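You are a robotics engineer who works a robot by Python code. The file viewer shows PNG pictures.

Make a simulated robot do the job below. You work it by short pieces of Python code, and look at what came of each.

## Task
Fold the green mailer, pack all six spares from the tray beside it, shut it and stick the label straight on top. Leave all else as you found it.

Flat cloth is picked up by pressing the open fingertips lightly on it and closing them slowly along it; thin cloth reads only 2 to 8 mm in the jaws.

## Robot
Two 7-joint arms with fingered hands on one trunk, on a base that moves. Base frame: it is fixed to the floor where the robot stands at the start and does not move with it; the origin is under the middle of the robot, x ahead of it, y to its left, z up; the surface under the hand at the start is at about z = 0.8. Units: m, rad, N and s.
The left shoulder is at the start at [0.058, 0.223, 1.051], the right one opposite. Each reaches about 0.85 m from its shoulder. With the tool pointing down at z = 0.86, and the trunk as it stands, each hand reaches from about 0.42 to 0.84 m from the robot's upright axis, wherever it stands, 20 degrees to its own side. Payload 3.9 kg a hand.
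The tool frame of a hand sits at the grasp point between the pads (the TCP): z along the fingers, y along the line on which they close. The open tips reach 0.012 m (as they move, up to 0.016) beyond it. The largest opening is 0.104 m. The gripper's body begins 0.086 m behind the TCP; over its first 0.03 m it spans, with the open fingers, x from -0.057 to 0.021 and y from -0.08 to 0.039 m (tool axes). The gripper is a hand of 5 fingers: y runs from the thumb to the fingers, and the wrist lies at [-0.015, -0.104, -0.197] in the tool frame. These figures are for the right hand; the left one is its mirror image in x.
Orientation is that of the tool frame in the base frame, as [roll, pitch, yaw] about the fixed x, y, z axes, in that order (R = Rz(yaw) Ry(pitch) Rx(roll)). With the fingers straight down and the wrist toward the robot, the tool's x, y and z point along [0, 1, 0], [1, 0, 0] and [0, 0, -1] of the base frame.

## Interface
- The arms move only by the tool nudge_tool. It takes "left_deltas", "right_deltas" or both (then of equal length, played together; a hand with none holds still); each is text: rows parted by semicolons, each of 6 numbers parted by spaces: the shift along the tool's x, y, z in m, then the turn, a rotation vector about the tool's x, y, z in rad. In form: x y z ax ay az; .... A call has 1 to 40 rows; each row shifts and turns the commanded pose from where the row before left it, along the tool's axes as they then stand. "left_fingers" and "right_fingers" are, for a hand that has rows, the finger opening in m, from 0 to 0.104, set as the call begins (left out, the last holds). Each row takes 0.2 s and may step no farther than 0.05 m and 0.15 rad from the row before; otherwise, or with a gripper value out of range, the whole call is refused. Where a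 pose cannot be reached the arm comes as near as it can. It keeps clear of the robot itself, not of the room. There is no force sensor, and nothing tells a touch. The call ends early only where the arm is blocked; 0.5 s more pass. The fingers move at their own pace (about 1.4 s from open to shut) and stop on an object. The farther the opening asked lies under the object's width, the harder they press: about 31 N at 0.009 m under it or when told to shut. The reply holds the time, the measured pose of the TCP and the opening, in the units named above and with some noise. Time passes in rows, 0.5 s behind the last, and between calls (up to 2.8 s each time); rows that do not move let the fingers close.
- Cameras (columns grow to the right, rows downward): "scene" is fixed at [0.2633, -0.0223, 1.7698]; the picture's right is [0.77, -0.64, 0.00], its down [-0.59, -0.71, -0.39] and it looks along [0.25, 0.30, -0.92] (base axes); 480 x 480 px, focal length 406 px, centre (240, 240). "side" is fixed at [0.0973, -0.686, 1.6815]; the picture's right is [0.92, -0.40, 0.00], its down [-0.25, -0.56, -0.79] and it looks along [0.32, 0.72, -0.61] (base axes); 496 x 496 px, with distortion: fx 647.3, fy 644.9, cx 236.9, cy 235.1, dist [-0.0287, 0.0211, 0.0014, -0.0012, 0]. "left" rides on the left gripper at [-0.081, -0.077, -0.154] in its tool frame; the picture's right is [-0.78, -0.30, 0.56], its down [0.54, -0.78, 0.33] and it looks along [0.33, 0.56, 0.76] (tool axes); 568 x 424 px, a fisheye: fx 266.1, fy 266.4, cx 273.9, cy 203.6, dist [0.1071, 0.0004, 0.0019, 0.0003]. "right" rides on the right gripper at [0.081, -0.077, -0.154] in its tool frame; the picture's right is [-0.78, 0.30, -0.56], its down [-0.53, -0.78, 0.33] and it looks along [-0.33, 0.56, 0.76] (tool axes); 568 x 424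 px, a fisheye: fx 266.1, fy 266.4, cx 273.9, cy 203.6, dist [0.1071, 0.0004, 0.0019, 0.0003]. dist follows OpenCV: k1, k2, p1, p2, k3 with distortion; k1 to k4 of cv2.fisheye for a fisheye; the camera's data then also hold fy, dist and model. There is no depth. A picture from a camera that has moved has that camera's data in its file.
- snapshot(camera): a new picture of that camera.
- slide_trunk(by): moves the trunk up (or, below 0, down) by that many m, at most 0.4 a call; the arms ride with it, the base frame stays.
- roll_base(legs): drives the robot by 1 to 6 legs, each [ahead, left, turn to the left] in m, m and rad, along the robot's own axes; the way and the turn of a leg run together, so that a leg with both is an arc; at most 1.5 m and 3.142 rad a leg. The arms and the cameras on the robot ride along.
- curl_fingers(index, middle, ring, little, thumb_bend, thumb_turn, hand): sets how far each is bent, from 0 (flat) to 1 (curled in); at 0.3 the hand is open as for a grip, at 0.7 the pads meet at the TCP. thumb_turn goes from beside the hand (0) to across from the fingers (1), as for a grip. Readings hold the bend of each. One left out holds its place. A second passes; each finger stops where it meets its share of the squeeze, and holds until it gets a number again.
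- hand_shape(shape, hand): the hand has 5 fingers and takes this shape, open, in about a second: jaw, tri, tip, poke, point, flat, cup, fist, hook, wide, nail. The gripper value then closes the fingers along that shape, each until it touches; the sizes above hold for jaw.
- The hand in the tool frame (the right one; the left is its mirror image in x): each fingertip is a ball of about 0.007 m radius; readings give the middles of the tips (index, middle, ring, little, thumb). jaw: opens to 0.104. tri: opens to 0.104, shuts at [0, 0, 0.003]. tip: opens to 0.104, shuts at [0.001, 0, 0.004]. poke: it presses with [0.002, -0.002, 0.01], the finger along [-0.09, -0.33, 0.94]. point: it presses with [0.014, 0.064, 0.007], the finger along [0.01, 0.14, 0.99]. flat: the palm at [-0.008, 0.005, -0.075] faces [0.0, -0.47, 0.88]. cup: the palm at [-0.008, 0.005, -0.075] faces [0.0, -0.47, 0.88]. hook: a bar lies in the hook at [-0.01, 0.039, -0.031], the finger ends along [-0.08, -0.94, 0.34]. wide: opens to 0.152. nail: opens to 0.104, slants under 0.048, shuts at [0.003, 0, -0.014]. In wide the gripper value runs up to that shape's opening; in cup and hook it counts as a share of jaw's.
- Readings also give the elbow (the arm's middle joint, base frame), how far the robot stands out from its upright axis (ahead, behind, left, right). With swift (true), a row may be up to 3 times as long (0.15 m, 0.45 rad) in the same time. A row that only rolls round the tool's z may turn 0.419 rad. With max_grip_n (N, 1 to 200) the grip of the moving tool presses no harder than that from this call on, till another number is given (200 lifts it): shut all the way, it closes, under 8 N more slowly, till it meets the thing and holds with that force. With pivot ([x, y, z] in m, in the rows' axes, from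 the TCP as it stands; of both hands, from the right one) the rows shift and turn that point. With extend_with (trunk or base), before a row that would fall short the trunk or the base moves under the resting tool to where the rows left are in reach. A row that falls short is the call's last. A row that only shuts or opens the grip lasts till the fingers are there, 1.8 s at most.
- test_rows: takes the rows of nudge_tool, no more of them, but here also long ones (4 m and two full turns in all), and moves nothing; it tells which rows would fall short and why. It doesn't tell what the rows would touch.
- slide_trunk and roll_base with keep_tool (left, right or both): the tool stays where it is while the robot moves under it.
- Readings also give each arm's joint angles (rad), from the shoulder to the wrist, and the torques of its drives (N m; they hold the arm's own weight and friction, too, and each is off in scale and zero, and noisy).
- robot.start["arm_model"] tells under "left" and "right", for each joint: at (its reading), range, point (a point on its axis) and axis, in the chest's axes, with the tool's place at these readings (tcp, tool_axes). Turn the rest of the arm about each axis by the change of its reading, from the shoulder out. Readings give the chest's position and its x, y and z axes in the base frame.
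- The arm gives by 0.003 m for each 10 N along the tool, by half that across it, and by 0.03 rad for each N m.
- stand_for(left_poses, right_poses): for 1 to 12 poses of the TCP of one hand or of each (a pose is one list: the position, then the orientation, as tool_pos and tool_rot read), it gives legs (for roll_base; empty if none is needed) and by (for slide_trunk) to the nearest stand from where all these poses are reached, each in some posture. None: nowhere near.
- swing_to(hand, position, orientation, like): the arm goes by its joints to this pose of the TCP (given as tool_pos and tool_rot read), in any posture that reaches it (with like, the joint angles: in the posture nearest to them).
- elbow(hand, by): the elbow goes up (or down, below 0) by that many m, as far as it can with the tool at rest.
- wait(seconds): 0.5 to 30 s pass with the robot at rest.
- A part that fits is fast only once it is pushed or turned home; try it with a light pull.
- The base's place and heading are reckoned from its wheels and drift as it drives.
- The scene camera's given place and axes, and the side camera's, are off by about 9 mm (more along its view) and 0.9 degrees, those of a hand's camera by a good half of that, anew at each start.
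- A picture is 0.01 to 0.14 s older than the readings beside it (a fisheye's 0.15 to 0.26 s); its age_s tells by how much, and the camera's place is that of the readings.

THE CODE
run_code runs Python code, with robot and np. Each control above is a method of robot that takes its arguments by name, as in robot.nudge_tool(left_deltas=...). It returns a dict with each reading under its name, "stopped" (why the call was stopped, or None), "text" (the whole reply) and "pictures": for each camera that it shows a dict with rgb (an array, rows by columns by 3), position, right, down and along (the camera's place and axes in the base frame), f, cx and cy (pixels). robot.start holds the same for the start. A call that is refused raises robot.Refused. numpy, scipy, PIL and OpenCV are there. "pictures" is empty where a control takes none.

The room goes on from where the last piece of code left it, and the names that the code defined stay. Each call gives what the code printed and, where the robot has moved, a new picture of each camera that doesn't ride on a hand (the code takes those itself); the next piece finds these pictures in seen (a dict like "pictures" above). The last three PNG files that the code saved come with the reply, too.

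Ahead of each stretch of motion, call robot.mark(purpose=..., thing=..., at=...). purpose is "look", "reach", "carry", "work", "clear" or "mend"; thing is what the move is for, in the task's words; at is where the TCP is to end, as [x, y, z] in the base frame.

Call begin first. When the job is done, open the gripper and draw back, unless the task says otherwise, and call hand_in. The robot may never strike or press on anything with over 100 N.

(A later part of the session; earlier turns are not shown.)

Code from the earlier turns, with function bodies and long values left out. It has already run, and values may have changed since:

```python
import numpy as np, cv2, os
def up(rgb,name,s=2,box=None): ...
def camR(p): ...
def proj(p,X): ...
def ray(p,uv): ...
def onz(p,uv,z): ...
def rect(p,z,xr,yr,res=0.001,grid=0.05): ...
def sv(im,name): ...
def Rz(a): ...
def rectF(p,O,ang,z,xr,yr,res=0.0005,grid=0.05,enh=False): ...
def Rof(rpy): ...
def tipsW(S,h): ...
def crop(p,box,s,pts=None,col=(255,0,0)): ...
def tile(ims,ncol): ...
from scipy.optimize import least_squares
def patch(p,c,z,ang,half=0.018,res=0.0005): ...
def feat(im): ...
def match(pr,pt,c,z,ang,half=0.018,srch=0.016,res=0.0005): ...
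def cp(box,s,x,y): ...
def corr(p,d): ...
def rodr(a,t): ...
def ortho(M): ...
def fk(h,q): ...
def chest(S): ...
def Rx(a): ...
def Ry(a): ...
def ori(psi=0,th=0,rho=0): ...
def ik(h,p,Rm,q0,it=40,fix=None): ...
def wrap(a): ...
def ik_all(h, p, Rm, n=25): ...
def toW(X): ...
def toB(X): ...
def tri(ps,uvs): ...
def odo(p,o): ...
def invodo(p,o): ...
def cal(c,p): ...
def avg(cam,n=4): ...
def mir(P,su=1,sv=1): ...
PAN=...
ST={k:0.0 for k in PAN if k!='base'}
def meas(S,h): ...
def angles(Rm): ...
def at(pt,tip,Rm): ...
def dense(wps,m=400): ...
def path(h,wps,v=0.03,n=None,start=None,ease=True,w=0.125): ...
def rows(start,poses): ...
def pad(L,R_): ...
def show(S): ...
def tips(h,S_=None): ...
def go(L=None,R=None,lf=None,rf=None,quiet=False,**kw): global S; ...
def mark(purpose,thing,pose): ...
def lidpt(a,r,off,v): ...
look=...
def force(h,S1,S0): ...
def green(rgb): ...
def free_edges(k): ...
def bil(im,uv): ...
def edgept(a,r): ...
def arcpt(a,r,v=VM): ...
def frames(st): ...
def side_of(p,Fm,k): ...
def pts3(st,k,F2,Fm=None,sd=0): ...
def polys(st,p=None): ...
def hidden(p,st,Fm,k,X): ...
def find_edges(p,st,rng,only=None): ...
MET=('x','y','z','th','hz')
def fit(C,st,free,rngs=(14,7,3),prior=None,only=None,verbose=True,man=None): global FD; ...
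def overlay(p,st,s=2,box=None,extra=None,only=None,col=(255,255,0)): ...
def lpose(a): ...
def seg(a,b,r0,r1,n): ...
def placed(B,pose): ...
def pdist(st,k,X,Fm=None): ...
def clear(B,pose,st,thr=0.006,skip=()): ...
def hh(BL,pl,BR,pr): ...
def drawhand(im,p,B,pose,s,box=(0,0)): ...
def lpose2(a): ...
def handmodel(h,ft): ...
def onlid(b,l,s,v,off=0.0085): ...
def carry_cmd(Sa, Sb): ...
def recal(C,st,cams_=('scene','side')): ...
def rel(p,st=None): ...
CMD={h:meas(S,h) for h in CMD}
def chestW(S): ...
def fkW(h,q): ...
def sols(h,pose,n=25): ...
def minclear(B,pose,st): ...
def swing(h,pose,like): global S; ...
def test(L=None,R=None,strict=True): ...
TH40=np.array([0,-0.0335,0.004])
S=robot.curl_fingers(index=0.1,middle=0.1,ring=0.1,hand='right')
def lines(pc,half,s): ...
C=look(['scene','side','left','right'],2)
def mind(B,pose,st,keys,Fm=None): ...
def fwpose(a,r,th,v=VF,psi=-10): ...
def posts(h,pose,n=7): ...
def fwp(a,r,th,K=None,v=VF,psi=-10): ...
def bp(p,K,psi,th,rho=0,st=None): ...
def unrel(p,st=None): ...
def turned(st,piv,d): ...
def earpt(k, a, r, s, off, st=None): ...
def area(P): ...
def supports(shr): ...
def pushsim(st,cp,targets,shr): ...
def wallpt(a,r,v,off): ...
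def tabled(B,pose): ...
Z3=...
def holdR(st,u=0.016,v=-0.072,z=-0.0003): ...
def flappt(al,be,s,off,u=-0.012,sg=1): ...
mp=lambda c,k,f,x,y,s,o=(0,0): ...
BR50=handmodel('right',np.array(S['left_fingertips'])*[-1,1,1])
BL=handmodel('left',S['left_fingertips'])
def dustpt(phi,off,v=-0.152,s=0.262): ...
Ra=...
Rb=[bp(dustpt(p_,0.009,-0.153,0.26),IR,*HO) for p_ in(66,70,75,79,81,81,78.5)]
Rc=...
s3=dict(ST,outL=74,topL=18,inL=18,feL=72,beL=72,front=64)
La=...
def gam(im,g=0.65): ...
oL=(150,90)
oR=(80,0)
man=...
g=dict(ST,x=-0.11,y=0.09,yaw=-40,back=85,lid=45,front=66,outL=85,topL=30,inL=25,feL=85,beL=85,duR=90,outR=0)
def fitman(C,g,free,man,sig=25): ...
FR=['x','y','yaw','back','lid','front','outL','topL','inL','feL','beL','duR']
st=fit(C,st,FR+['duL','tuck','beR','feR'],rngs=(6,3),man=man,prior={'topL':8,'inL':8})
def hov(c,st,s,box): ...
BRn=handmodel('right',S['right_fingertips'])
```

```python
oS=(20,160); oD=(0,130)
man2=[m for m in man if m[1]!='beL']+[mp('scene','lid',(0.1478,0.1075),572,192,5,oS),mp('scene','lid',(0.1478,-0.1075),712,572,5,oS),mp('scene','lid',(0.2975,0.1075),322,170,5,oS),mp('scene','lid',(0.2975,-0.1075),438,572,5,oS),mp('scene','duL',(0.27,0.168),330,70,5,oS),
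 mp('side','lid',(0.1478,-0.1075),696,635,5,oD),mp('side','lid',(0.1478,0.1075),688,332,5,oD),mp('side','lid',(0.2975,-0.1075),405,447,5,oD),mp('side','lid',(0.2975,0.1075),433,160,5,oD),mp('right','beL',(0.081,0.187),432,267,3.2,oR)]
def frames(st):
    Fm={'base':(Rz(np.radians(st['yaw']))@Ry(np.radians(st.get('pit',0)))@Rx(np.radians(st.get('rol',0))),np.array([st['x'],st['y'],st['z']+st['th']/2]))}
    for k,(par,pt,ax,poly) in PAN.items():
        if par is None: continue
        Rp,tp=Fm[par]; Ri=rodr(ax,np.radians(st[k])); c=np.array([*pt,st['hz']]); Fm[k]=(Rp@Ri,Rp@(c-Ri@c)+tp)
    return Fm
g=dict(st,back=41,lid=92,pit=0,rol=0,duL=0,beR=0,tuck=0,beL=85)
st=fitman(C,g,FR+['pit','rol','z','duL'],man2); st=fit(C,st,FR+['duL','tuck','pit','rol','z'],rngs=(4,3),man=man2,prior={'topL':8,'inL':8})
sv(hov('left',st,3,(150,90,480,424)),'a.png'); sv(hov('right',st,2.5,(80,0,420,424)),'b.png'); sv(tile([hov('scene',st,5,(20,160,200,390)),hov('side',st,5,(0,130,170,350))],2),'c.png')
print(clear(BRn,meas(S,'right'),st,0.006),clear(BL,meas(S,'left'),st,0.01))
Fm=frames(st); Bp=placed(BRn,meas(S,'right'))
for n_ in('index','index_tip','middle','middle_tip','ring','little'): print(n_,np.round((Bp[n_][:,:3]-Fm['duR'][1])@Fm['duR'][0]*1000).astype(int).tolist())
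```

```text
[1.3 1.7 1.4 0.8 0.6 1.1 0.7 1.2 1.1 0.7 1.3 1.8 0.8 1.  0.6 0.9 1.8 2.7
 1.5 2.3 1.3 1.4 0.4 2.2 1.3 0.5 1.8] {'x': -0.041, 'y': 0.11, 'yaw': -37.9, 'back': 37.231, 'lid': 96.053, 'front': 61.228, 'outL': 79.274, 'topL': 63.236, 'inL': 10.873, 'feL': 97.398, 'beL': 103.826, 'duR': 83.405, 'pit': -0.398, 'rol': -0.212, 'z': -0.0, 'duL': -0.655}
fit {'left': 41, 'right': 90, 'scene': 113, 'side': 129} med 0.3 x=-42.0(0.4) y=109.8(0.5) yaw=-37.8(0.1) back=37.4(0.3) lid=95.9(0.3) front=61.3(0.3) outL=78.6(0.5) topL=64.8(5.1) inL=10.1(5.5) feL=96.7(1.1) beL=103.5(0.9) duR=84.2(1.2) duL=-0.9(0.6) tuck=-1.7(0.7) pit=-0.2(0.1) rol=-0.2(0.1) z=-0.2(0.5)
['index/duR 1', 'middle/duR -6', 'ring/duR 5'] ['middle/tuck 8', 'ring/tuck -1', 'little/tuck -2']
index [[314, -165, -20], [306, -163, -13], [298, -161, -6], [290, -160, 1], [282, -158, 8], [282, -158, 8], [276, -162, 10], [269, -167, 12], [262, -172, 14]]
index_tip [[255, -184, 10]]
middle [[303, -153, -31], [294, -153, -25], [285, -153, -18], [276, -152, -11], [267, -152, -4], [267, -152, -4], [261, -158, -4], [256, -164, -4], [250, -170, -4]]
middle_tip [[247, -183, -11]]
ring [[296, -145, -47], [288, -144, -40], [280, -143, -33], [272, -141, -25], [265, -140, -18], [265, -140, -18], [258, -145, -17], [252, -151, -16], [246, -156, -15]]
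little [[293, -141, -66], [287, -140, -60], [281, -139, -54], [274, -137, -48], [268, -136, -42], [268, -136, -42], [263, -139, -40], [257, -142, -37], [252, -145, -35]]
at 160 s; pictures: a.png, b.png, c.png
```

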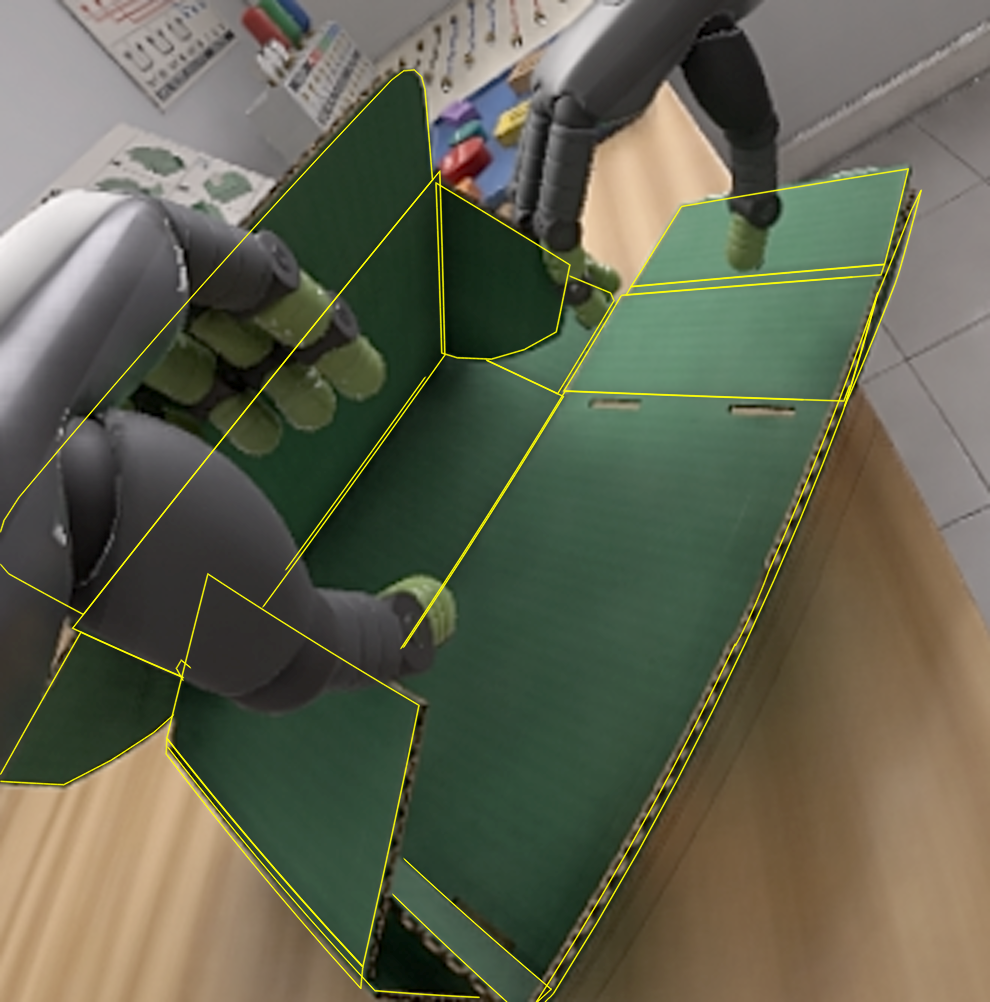

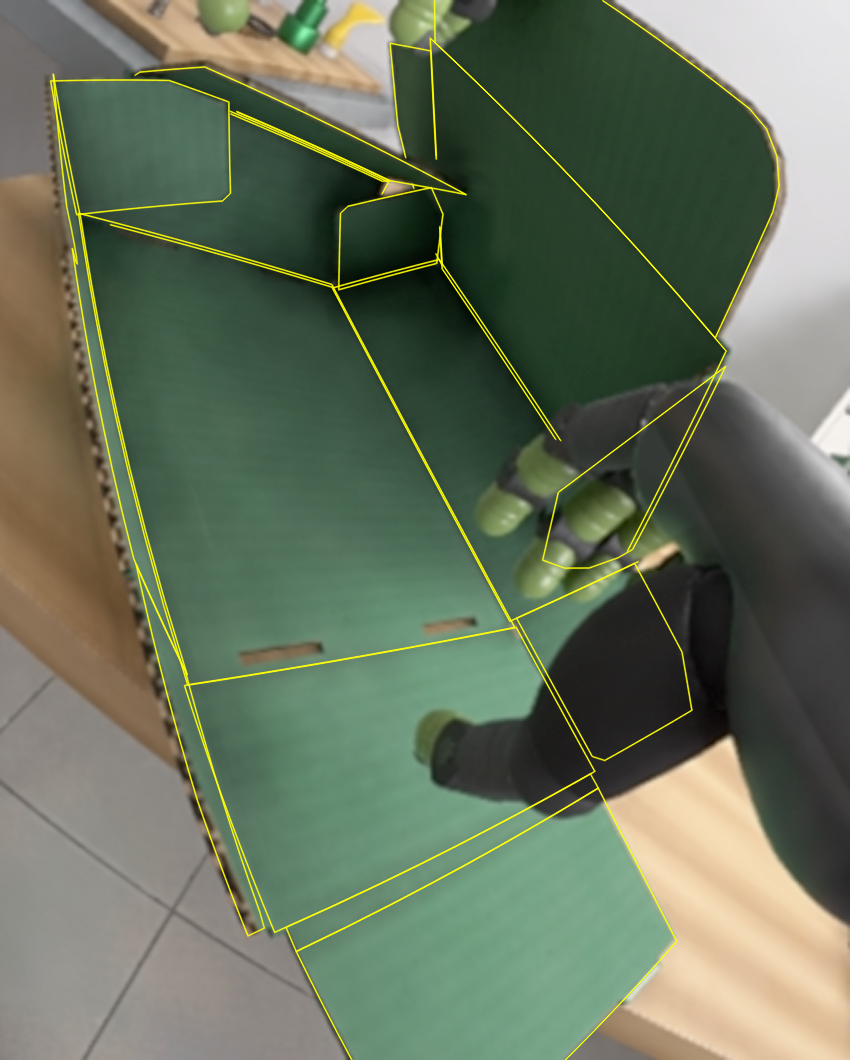

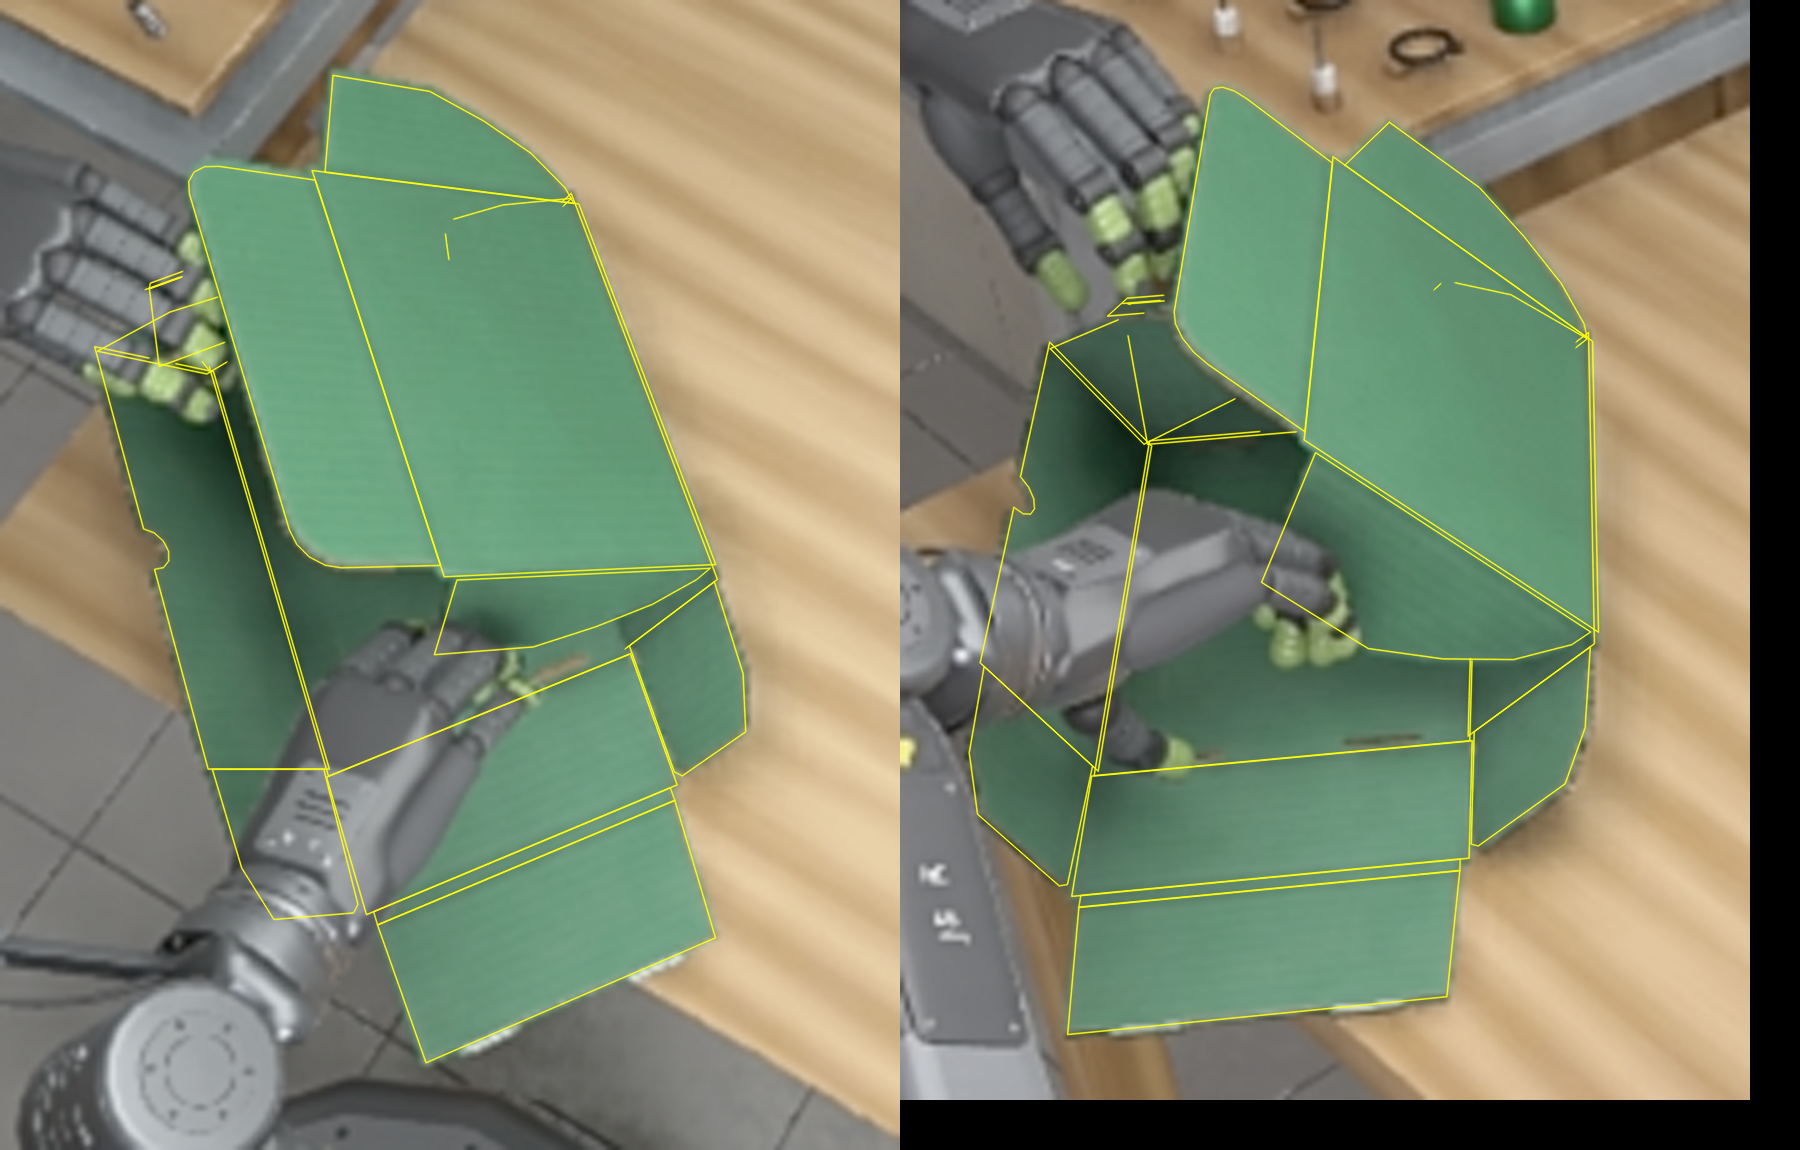

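```python
ST=dict(st); ST.update(pit=0,rol=0,z=-0.0012,duL=0,tuck=0,topL=45,inL=29.5)
def ppt(k,f,off,st=None): st=st or ST; Fm=frames(st); return unrel(Fm[k][0]@np.array([f[0],f[1],-off])+Fm[k][1],st)
print(ppt('inL',(-0.045,0.247),0.011),ppt('inL',(0.0705,0.266),0),ppt('inL',(0.0705,0.266),0,st))
SRel=dict(ST,back=76,lid=52,duR=42,beL=90); SHang=dict(ST,back=86,lid=56,duR=42,beL=90)
for ps,th in[(-45,30),(-55,25),(-55,15),(-65,25),(-65,15)]:
    pl=bp(ppt('inL',(-0.048,0.247),0.011),TH40,ps,th); print(ps,th,[clear(BL,pl,s_,0.012) for s_ in(ST,SRel,SHang)],test(L=path('left',[pl]),strict=False))
for v_ in(-0.055,-0.085):
    pr=bp(wallpt(62,0.054,v_,0),Z3,6,22); print(hh(BL,bp(ppt('inL',(-0.048,0.247),0.011),TH40,-55,20),BR50,pr),[clear(BR50,pr,s_,0.012) for s_ in(SRel,SHang)]); posts('right',pr)
```

```text
[-0.045       0.08905664  0.1083406 ] [0.0705     0.06713556 0.10712962] [0.07020436 0.06557092 0.10617151]
every row is in reach
-45 30 [['index/tuck 3', 'middle/tuck -8', 'ring_tip/tuck 11', 'ring/lid 8', 'ring/tuck -10', 'little_tip/lid 4', 'little_tip/tuck -2', 'little/tuck -7', 'thumb_tip/inL 3', 'palm/tuck 4'], ['index/lid 6', 'index/tuck 6', 'middle/lid -6', 'middle/tuck -4', 'ring_tip/lid 10', 'ring/lid -9', 'ring/tuck -10', 'little_tip/lid -3', 'little/lid -8', 'little/tuck -7', 'little/duL 2', 'thumb_tip/inL 3', 'palm/lid 11', 'palm/tuck -3'], ['index_tip/lid -6', 'index/lid 2', 'index/tuck 11', 'middle_tip/lid -4', 'middle/lid 9', 'ring_tip/lid 6', 'thumb_tip/inL 3', 'thumb/tuck -8', 'palm/tuck -4']] True
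every row is in reach
-55 25 [['index/tuck 10', 'middle/tuck -3', 'ring/lid 9', 'ring/tuck -11', 'little_tip/lid 4', 'little_tip/tuck 1', 'little/lid 9', 'little/tuck -8', 'thumb_tip/inL 3', 'palm/tuck -6'], ['middle/lid 0', 'middle/tuck 1', 'ring/lid -10', 'ring/tuck -10', 'little_tip/lid 0', 'little/lid -8', 'little/tuck -8', 'little/duL 6', 'thumb_tip/inL 3', 'palm/lid 2', 'palm/tuck -13', 'palm/duL 9'], ['index_tip/lid 2', 'index/lid -7', 'index/tuck 10', 'middle_tip/lid -7', 'middle/lid 1', 'ring_tip/lid 0', 'thumb_tip/inL 3', 'thumb/tuck -10', 'palm/tuck 1']] True
every row is in reach
-55 15 [['index/tuck 9', 'middle/tuck -5', 'ring/lid 5', 'ring/tuck -10', 'little_tip/lid 5', 'little_tip/tuck 5', 'little/lid -1', 'little/tuck -8', 'thumb_tip/inL 3', 'palm/tuck -14'], ['middle/lid 0', 'middle/tuck -1', 'ring/lid -10', 'ring/tuck -11', 'little_tip/lid 3', 'little/lid -8', 'little/tuck -3', 'little/duL 10', 'thumb_tip/inL 3', 'palm/lid -5', 'palm/tuck -15', 'palm/duL 7'], ['index_tip/lid 9', 'index/lid -8', 'index/tuck 8', 'middle_tip/lid 0', 'middle/lid -7', 'ring_tip/lid -7', 'ring/lid 5', 'little_tip/lid 10', 'thumb_tip/inL 3', 'thumb/lid 8', 'thumb/tuck -15', 'palm/tuck 7']] True
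every row is in reach
-65 25 [['middle/tuck 1', 'ring/tuck -11', 'little_tip/lid 8', 'little_tip/tuck 4', 'little/tuck -8', 'thumb_tip/inL 3', 'palm/tuck -10'], ['middle/lid 7', 'middle/tuck 4', 'ring/lid -7', 'ring/tuck -8', 'little_tip/lid 4', 'little/lid -8', 'little/tuck -6', 'little/duL 10', 'thumb_tip/inL 3', 'palm/lid 1', 'palm/tuck -16', 'palm/duL 9'], ['index_tip/lid 8', 'index/lid -8', 'index/tuck -0', 'middle_tip/lid -2', 'middle/lid -5', 'ring_tip/lid -4', 'ring/lid 8', 'thumb_tip/inL 3', 'thumb/lid 9', 'thumb/tuck -7', 'palm/tuck 3']] True
every row is in reach
-65 15 [['middle/tuck -1', 'ring/tuck -11', 'little_tip/lid 9', 'little_tip/tuck 9', 'little/lid 4', 'little/tuck -9', 'thumb_tip/inL 3', 'palm/tuck -12'], ['middle/lid 7', 'middle/tuck 3', 'ring/lid -8', 'ring/tuck -10', 'little_tip/lid 8', 'little/lid -9', 'little/tuck -4', 'thumb_tip/inL 3', 'palm/lid -5', 'palm/tuck -14', 'palm/duL 10'], ['index/lid -9', 'index/tuck -0', 'middle_tip/lid 6', 'middle/lid -7', 'ring_tip/lid -6', 'ring/lid 0', 'little_tip/lid 6', 'thumb_tip/inL 3', 'thumb/lid 5', 'thumb/tuck -16', 'thumb/duL 11', 'palm/tuck 8']] True
(0.084, 'index_tip', 'index') [[], []]
    [ 1.87 -0.75 -2.5   1.39 -1.64  1.43 -0.47] -0.35 | [ 1.5  -1.43  2.67] -0.35
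    [ 1.33 -0.37 -2.    1.39 -2.45  2.   -0.75] 0.01 | [ 0.7  -2.    2.39] 0.01
    [ 0.81 -0.28 -1.5   1.39  2.91  2.13 -1.36] -0.12 | [-0.23 -2.13  1.79] -0.12
    [ 0.29 -0.45 -1.    1.39  2.07  1.78 -1.83] -0.05 | [-1.08 -1.78  1.31] -0.05
    [-0.27 -0.92 -0.5   1.39  1.25  1.1  -1.89] -0.52 | [-1.9  -1.1   1.25] -0.52
    [-0.27 -1.64  0.5   1.39 -0.28  0.71 -1.01] -1.24 | [ 2.86 -0.71  2.13] -1.24
(0.108, 'index', 'index') [[], []]
    [ 1.95 -0.76 -2.5   1.53 -1.61  1.39 -0.36] -0.36 | [ 1.53 -1.39  2.78] -0.36
    [ 1.33 -0.31 -2.    1.53 -2.45  2.07 -0.69] -0.06 | [ 0.69 -2.07  2.45] -0.06
    [ 0.76 -0.21 -1.5   1.53  2.85  2.19 -1.38] -0.18 | [-0.29 -2.19  1.76] -0.18
    [ 0.19 -0.4  -1.    1.53  2.    1.77 -1.89] 0.01 | [-1.14 -1.77  1.25] 0.01
    [-0.53 -1.02 -0.5   1.52  1.04  0.9  -1.85] -0.62 | [-2.1  -0.9   1.29] -0.62
    [-0.93 -2.12  0.5   1.53 -1.27  1.06 -0.41] -1.72 | [ 1.88 -1.06  2.73] -1.72
at 160 s; pictures: scene, side
```

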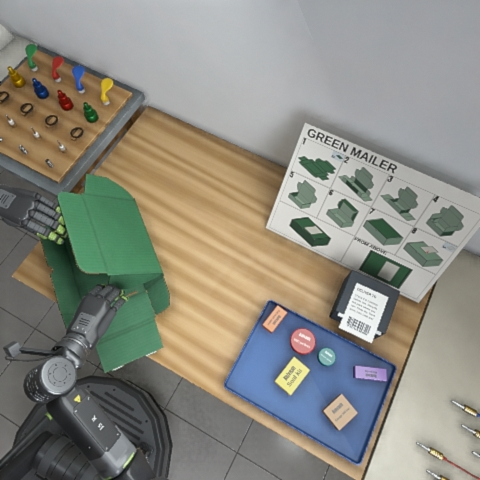

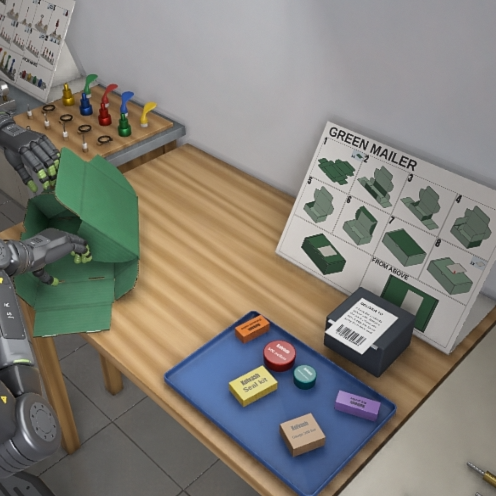

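```python
def owpt(al,w,off,u,sg=1): a=np.radians(al); return np.array([u,sg*(0.1185+w*np.cos(a)+off*np.sin(a)),w*np.sin(a)-off*np.cos(a)])
SRel=dict(ST,back=68,lid=52,duR=42,beL=70,feL=70,outL=68,topL=25,inL=15,front=64)
for ps,th in[(-35,50),(-40,55),(-45,50),(-30,45)]:
    pl=bp(owpt(68,0.056,0.0105,-0.05),TH40,ps,th); wp=[bp((-0.092,0.10,0.125),TH40,-42,36),bp((-0.075,0.165,0.10),TH40,ps,th-4),pl]; La=path('left',wp,v=0.025)
    print(ps,th,[clear(BL,pl,s_,0.01) for s_ in(ST,SRel)],tabled(BL,pl),test(L=La,strict=False),[clear(BL,p_,ST,0.004) for p_ in La])
for v_,ps,th in[(-0.085,15,25),(-0.095,20,30),(-0.095,10,35),(-0.095,30,25)]:
    pr=bp(wallpt(64,0.054,v_,0),Z3,ps,th); print(v_,ps,th,max([(round(o[0],2),np.round(o[1],2).tolist()) for o in sols('right',pr,13) if o[1][5]<0]),test(R=path('right',[(CMD['right'][0]+[-0.05,0,0.06],CMD['right'][1]),pr]),strict=False))
```

```text
every row is in reach
-35 50 [['index_tip/inL 8'], ['index_tip/inL 7', 'index/inL -9', 'middle_tip/inL -6', 'middle/inL -8', 'ring_tip/inL 3', 'ring/inL 7', 'thumb_tip/feL 7', 'thumb_tip/outL 1', 'thumb_tip/topL 9', 'thumb/outL 5', 'thumb/topL 6']] 0.023 True [['ring/tuck -1', 'little/tuck -3'], ['little/tuck 3'], [], [], [], [], [], [], [], []]
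every row is in reach
-40 55 [[], ['index_tip/inL 5', 'index/inL -9', 'middle_tip/inL -7', 'middle/inL -8', 'ring_tip/inL 3', 'ring/inL 8', 'thumb_tip/feL 7', 'thumb_tip/outL 1', 'thumb_tip/topL 9', 'thumb/outL 7', 'thumb/topL 9']] 0.019 True [['ring/tuck -1', 'little/tuck -3'], ['little/tuck 3'], [], [], [], [], [], [], [], []]
left hand would fall short: row 9 (row 9: the arm is stretched; short by 0.005 m and 0.0 rad; the last pose is in reach with the trunk moved by -0.1 m; with extend_with the robot looks for a place from which the rows are in reach)
-45 50 [['index_tip/inL 5'], ['index/inL -9', 'middle_tip/inL 0', 'middle/inL -8', 'ring_tip/inL -4', 'ring/inL -1', 'thumb_tip/feL 7', 'thumb_tip/outL 1', 'thumb_tip/topL 9', 'thumb/outL 7', 'thumb/topL 8']] 0.019 False [['ring/tuck -1', 'little/tuck -3'], ['little/tuck 3'], [], [], [], [], [], [], [], []]
every row is in reach
-30 45 [['index_tip/inL 4'], ['index_tip/inL 7', 'index/inL -9', 'middle_tip/inL -7', 'middle/inL -8', 'ring_tip/inL 4', 'ring/inL 7', 'thumb_tip/feL 7', 'thumb_tip/outL 1', 'thumb_tip/topL 9', 'thumb/outL 3', 'thumb/topL 4', 'thumb/inL 7']] 0.026 True [['ring/tuck -1', 'little/tuck -3'], ['little/tuck 3'], [], [], [], [], [], [], [], []]
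every row is in reach
-0.085 15 25 (np.float64(0.11), [0.41, -0.2, -1.25, 1.63, -0.83, -1.9, 1.34]) True
every row is in reach
-0.095 20 30 (np.float64(0.23), [0.32, -0.14, -1.25, 1.7, -0.97, -1.77, 1.28]) True
right hand would fall short: row 10, 11 (row 10: the arm would meet the robot's body; short by 0.008 m and 0.035 rad; no clear posture reaches the last pose from here; it does with the base 0.0 m ahead and 0.1 to the left; it does with the tool turned by [0.175, 0.175, 0.105] rad about the base axes; with extend_with the robot looks for a place from which the rows are in reach)
-0.095 10 35 (np.float64(0.14), [0.31, -0.24, -1.25, 1.53, -1.12, -1.87, 1.38]) False
every row is in reach
-0.095 30 25 (np.float64(0.3), [0.36, -0.04, -1.25, 1.84, -0.76, -1.71, 1.19]) True
at 160 s; pictures: scene, side
```

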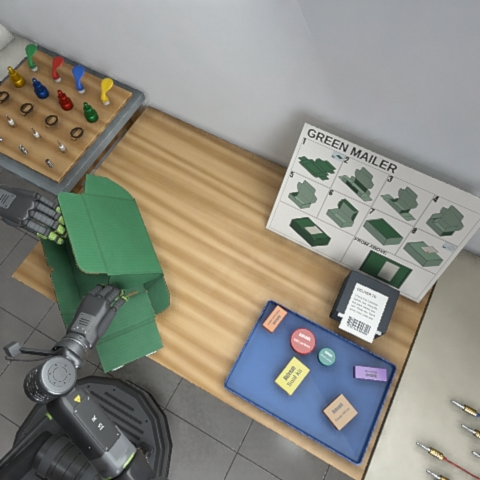

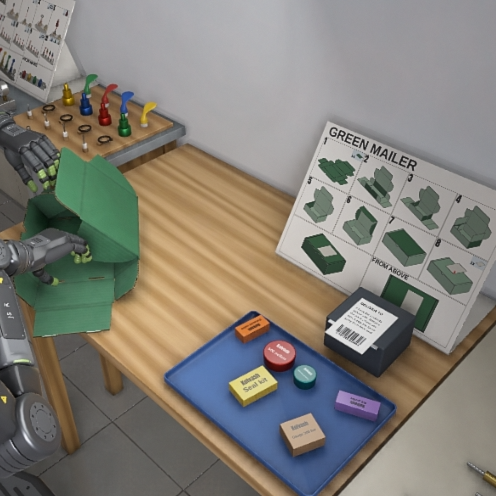

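```python
pm=meas(S,'right'); rl=(pm[0]+[0,0,0.004],pm[1])
pl=bp(owpt(70,0.058,0.0105,-0.048),TH40,-38,54)
La=[CMD['left']]*2+path('left',[bp((-0.094,0.10,0.125),TH40,-42,37),bp((-0.075,0.165,0.105),TH40,-38,50),pl],v=0.025)
Ra=path('right',[rl],n=3)
test(L=La,R=Ra); mark('mend','green mailer',pl); go(L=La,R=Ra)
S=robot.curl_fingers(index=0.2,middle=0.72,ring=0.72,little=0.72,hand='right'); show(S); print(S['right_fingertips'])
look(n=4)
sv(hov('left',ST,2,None),'a.png'); sv(hov('right',ST,2.5,(80,0,420,424)),'b.png'); sv(tile([hov('scene',ST,5,(20,160,200,390)),hov('side',ST,5,(0,120,170,350))],2),'c.png')
```

```text
t 163.0 stopped None chest [-0.571  0.017  0.389] [-0.305, 0.086]
left [0.0156 0.2407 0.0822] [-76.2  53.9   0.2] err mm [0.6 0.3 1.8] mrad [ 2. -1. -3.] w 0.0495 jaw [0.51, 0.51, 0.51, 0.5, 0.51, 1.0] 
   q [0.862, 0.49, -0.49, 0.545, 2.3, -1.534, -1.824] tau [13.88, 4.72, 2.93, 4.74, 0.84, -0.27, 0.07] elb [-0.31  0.39  0.2 ]
right [-0.1397  0.0102  0.0627] [11.6 21.5 -0.1] err mm [-1.   0.8 -0.7] mrad [-2.  4. -3.] w 0.0503 wide [0.51, 0.5, 0.51, 0.51, 0.5, 1.0] 
   q [0.374, 0.333, -0.995, 2.152, -0.302, -1.379, 0.89] tau [10.56, -1.36, 2.45, 5.97, -0.88, 0.82, 0.07] elb [-0.41 -0.3   0.09]
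t 164.2 stopped None chest [-0.571  0.016  0.389] [-0.305, 0.086]
left [0.0157 0.2406 0.0821] [-76.1  53.9   0.2] err mm [0.7 0.3 1.7] mrad [ 2. -1. -1.] w 0.0498 jaw [0.51, 0.51, 0.51, 0.5, 0.51, 1.0] 
   q [0.86, 0.492, -0.49, 0.546, 2.3, -1.534, -1.822] tau [13.96, 4.6, 2.85, 4.26, 0.76, -0.42, 0.03] elb [-0.31  0.39  0.2 ]
right [-0.1396  0.0101  0.0626] [11.6 21.5 -0.1] err mm [-0.9  0.7 -0.8] mrad [-2.  4. -3.] w 0.0881 fingers [0.23, 0.72, 0.72, 0.72, 0.55, 1.0] 
   q [0.374, 0.335, -0.995, 2.152, -0.3, -1.379, 0.892] tau [10.64, -1.02, 2.57, 5.63, -0.83, 0.74, 0.08] elb [-0.41 -0.3   0.09]
[[0.0068, 0.0702, -0.0019], [-0.0101, 0.0028, -0.0001], [-0.0268, 0.0036, -0.0028], [-0.0391, 0.0053, -0.0135], [-0.0001, -0.0328, 0.0036]]
at 164 s; pictures: scene, side, a.png, b.png, c.png
```

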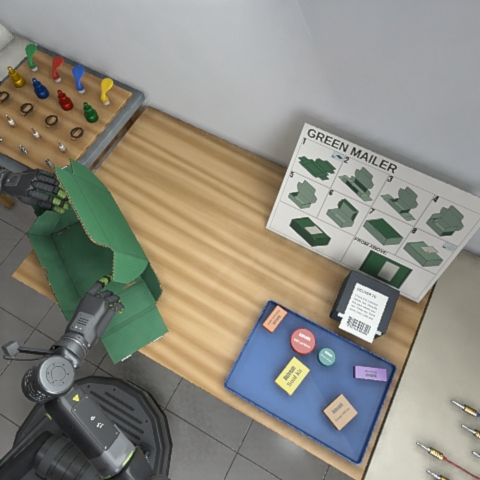

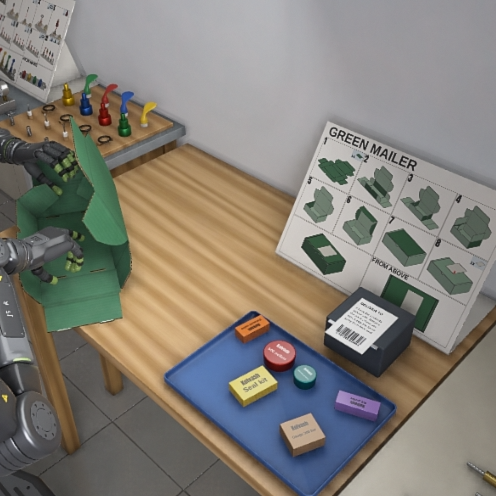

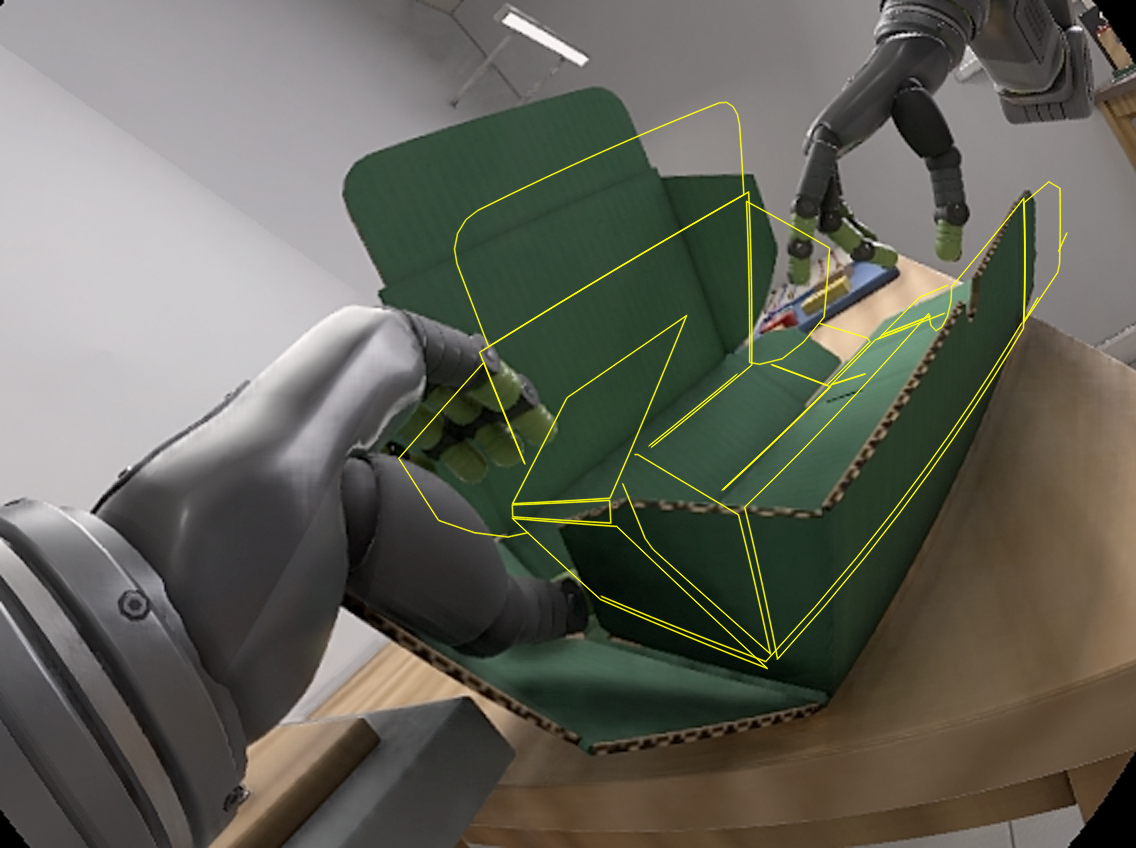

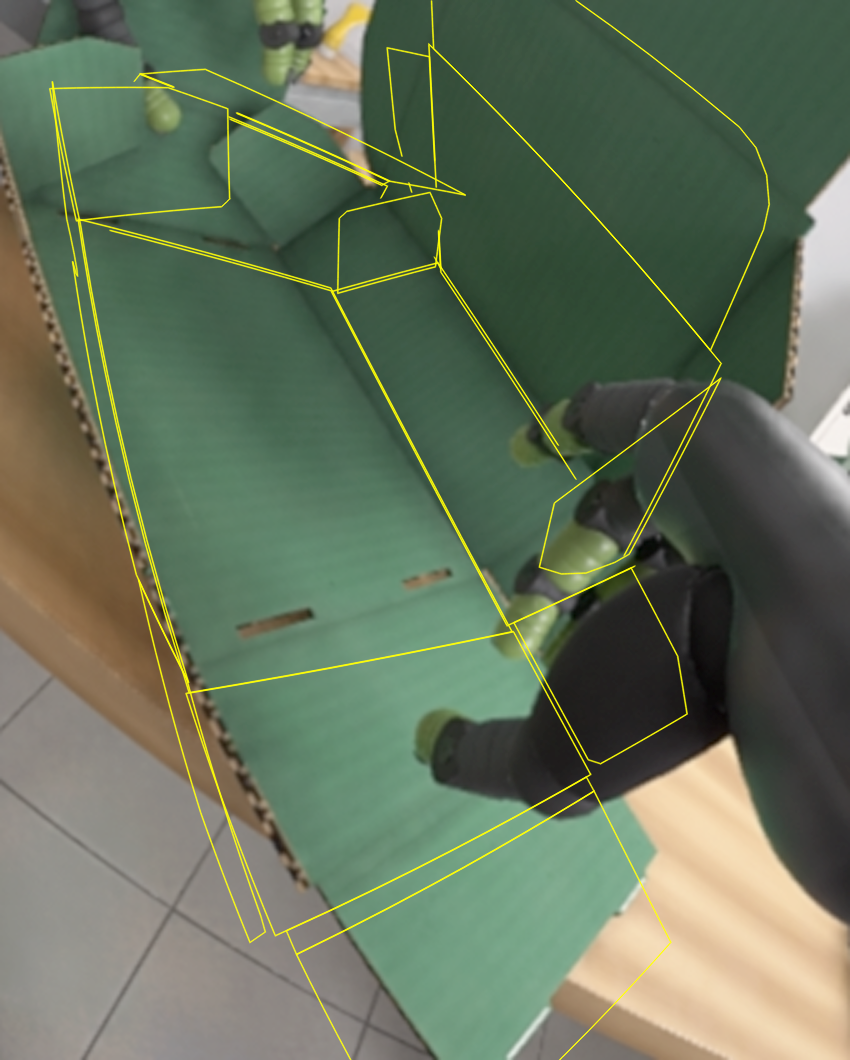

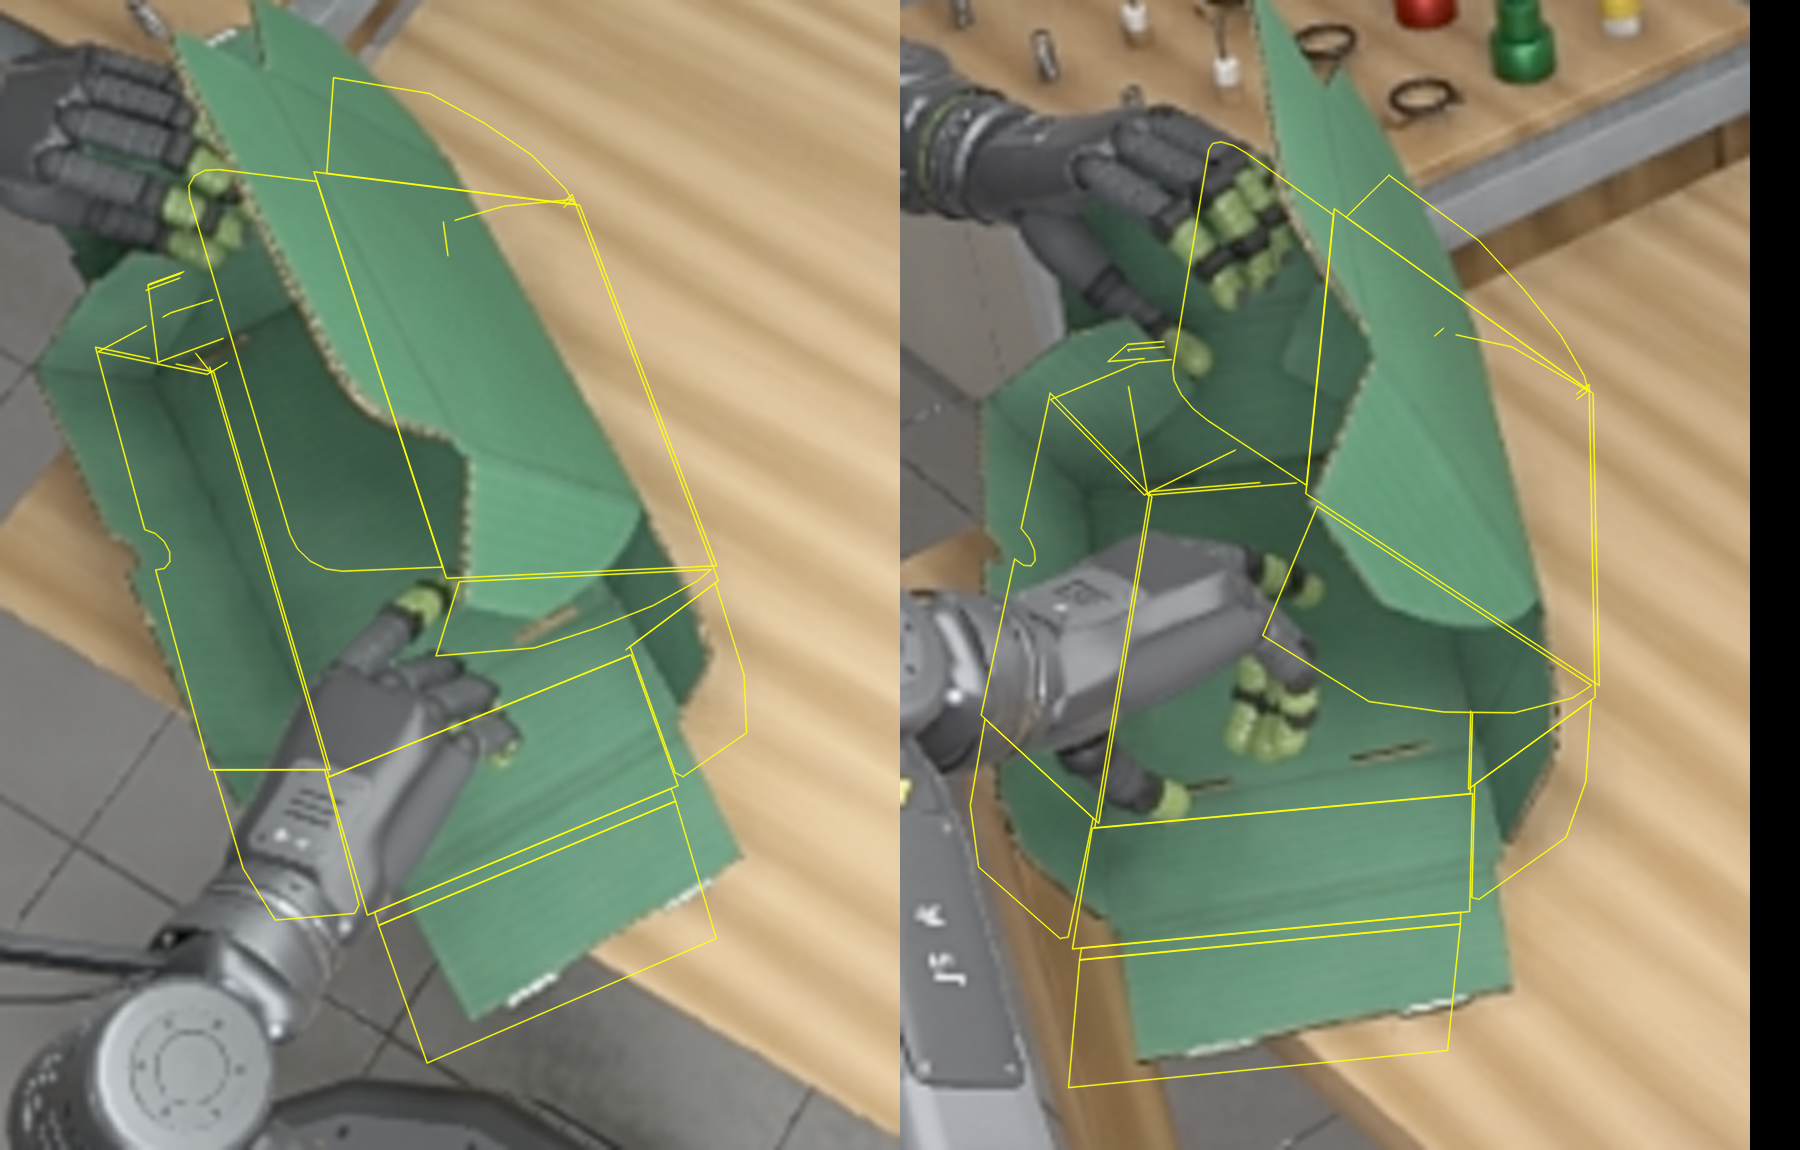

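```python
oS=(20,160); oD=(0,120); oR=(80,0); o0=(0,0)
man=[mp('scene','inR',(0.0705,-0.266),742,857,5,oS),mp('scene','inR',(-0.0705,-0.266),473,1020,5,oS),mp('scene','front',(-0.1478,0.115),38,370,5,oS),mp('scene','lid',(0.1478,-0.1075),640,505,5,oS),mp('scene','lid',(0.2975,-0.1075),472,455,5,oS),
 mp('side','inR',(0.0705,-0.266),610,990,5,oD),mp('side','inR',(-0.0705,-0.266),240,1062,5,oD),mp('side','lid',(0.1478,-0.1075),638,598,5,oD),mp('side','duR',(0.27,-0.168),412,500,5,oD),
 mp('right','base',(0.0765,-0.1185),487,570,2.5,oR),mp('right','base',(0.0765,0.1185),278,250,2.5,oR),mp('right','beL',(0.081,0.187),212,152,2.5,oR),
 mp('left','front',(-0.1478,0.115),822,515,2),mp('left','outL',(-0.0775,0.19),595,750,2),mp('left','lid',(0.2975,0.1075),380,292,2),mp('left','lid',(0.2975,-0.1075),657,168,2),mp('left','duR',(0.27,-0.168),753,175,2),mp('left','feL',(-0.131,0.188),560,525,2)]
g=dict(ST,x=-0.06,y=0.12,yaw=-28,back=62,lid=50,front=62,outL=35,topL=25,inL=15,feL=66,beL=66,duR=42)
FR=['x','y','yaw','back','lid','front','outL','feL','beL','duR']
st=fitman(C,g,FR,man); st=fit(C,st,FR+['inL','duL','tuck'],rngs=(6,3),man=man)
sv(hov('left',st,2,None),'a.png'); sv(hov('right',st,2.5,(40,0,420,424)),'b.png'); sv(tile([hov('scene',st,5,(0,140,200,390)),hov('side',st,5,(0,100,170,350))],2),'c.png')
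BRn=handmodel('right',S['right_fingertips']); print(clear(BRn,meas(S,'right'),st,0.01),clear(BL,meas(S,'left'),st,0.01)); print(unrel(tips('right'),st).round(3),unrel(tips('left'),st).round(3))
```

```text
[0.4 0.4 0.6 0.9 2.5 0.5 0.4 1.3 0.8 3.3 1.7 2.1 6.6 2.1 0.6 0.9 1.2 2.9] {'x': -0.042, 'y': 0.132, 'yaw': -29.569, 'back': 61.097, 'lid': 49.308, 'front': 61.297, 'outL': 38.573, 'feL': 71.817, 'beL': 66.074, 'duR': 45.839}
fit {'left': 125, 'right': 85, 'scene': 139, 'side': 137} med 0.34 x=-41.2(0.4) y=132.4(0.4) yaw=-29.7(0.1) back=61.1(0.3) lid=49.1(0.4) front=61.1(0.3) outL=39.8(0.4) feL=73.1(0.4) beL=69.9(2.3) duR=47.8(0.8) inL=4.7(1.7) duL=-1.1(0.6) tuck=-1.7(0.8)
[] ['thumb_tip/feL 2', 'thumb/feL -1', 'thumb/inL 1', 'palm/inL -8', 'wrist/inL -0']
[[ 0.019 -0.107  0.09 ]
 [-0.016 -0.161  0.064]
 [-0.006 -0.174  0.067]
 [ 0.001 -0.184  0.077]
 [-0.047 -0.174  0.047]] [[ 0.006  0.102  0.106]
 [ 0.019  0.114  0.105]
 [ 0.028  0.127  0.109]
 [ 0.034  0.144  0.118]
 [-0.016  0.135  0.054]]
at 164 s; pictures: a.png, b.png, c.png
```

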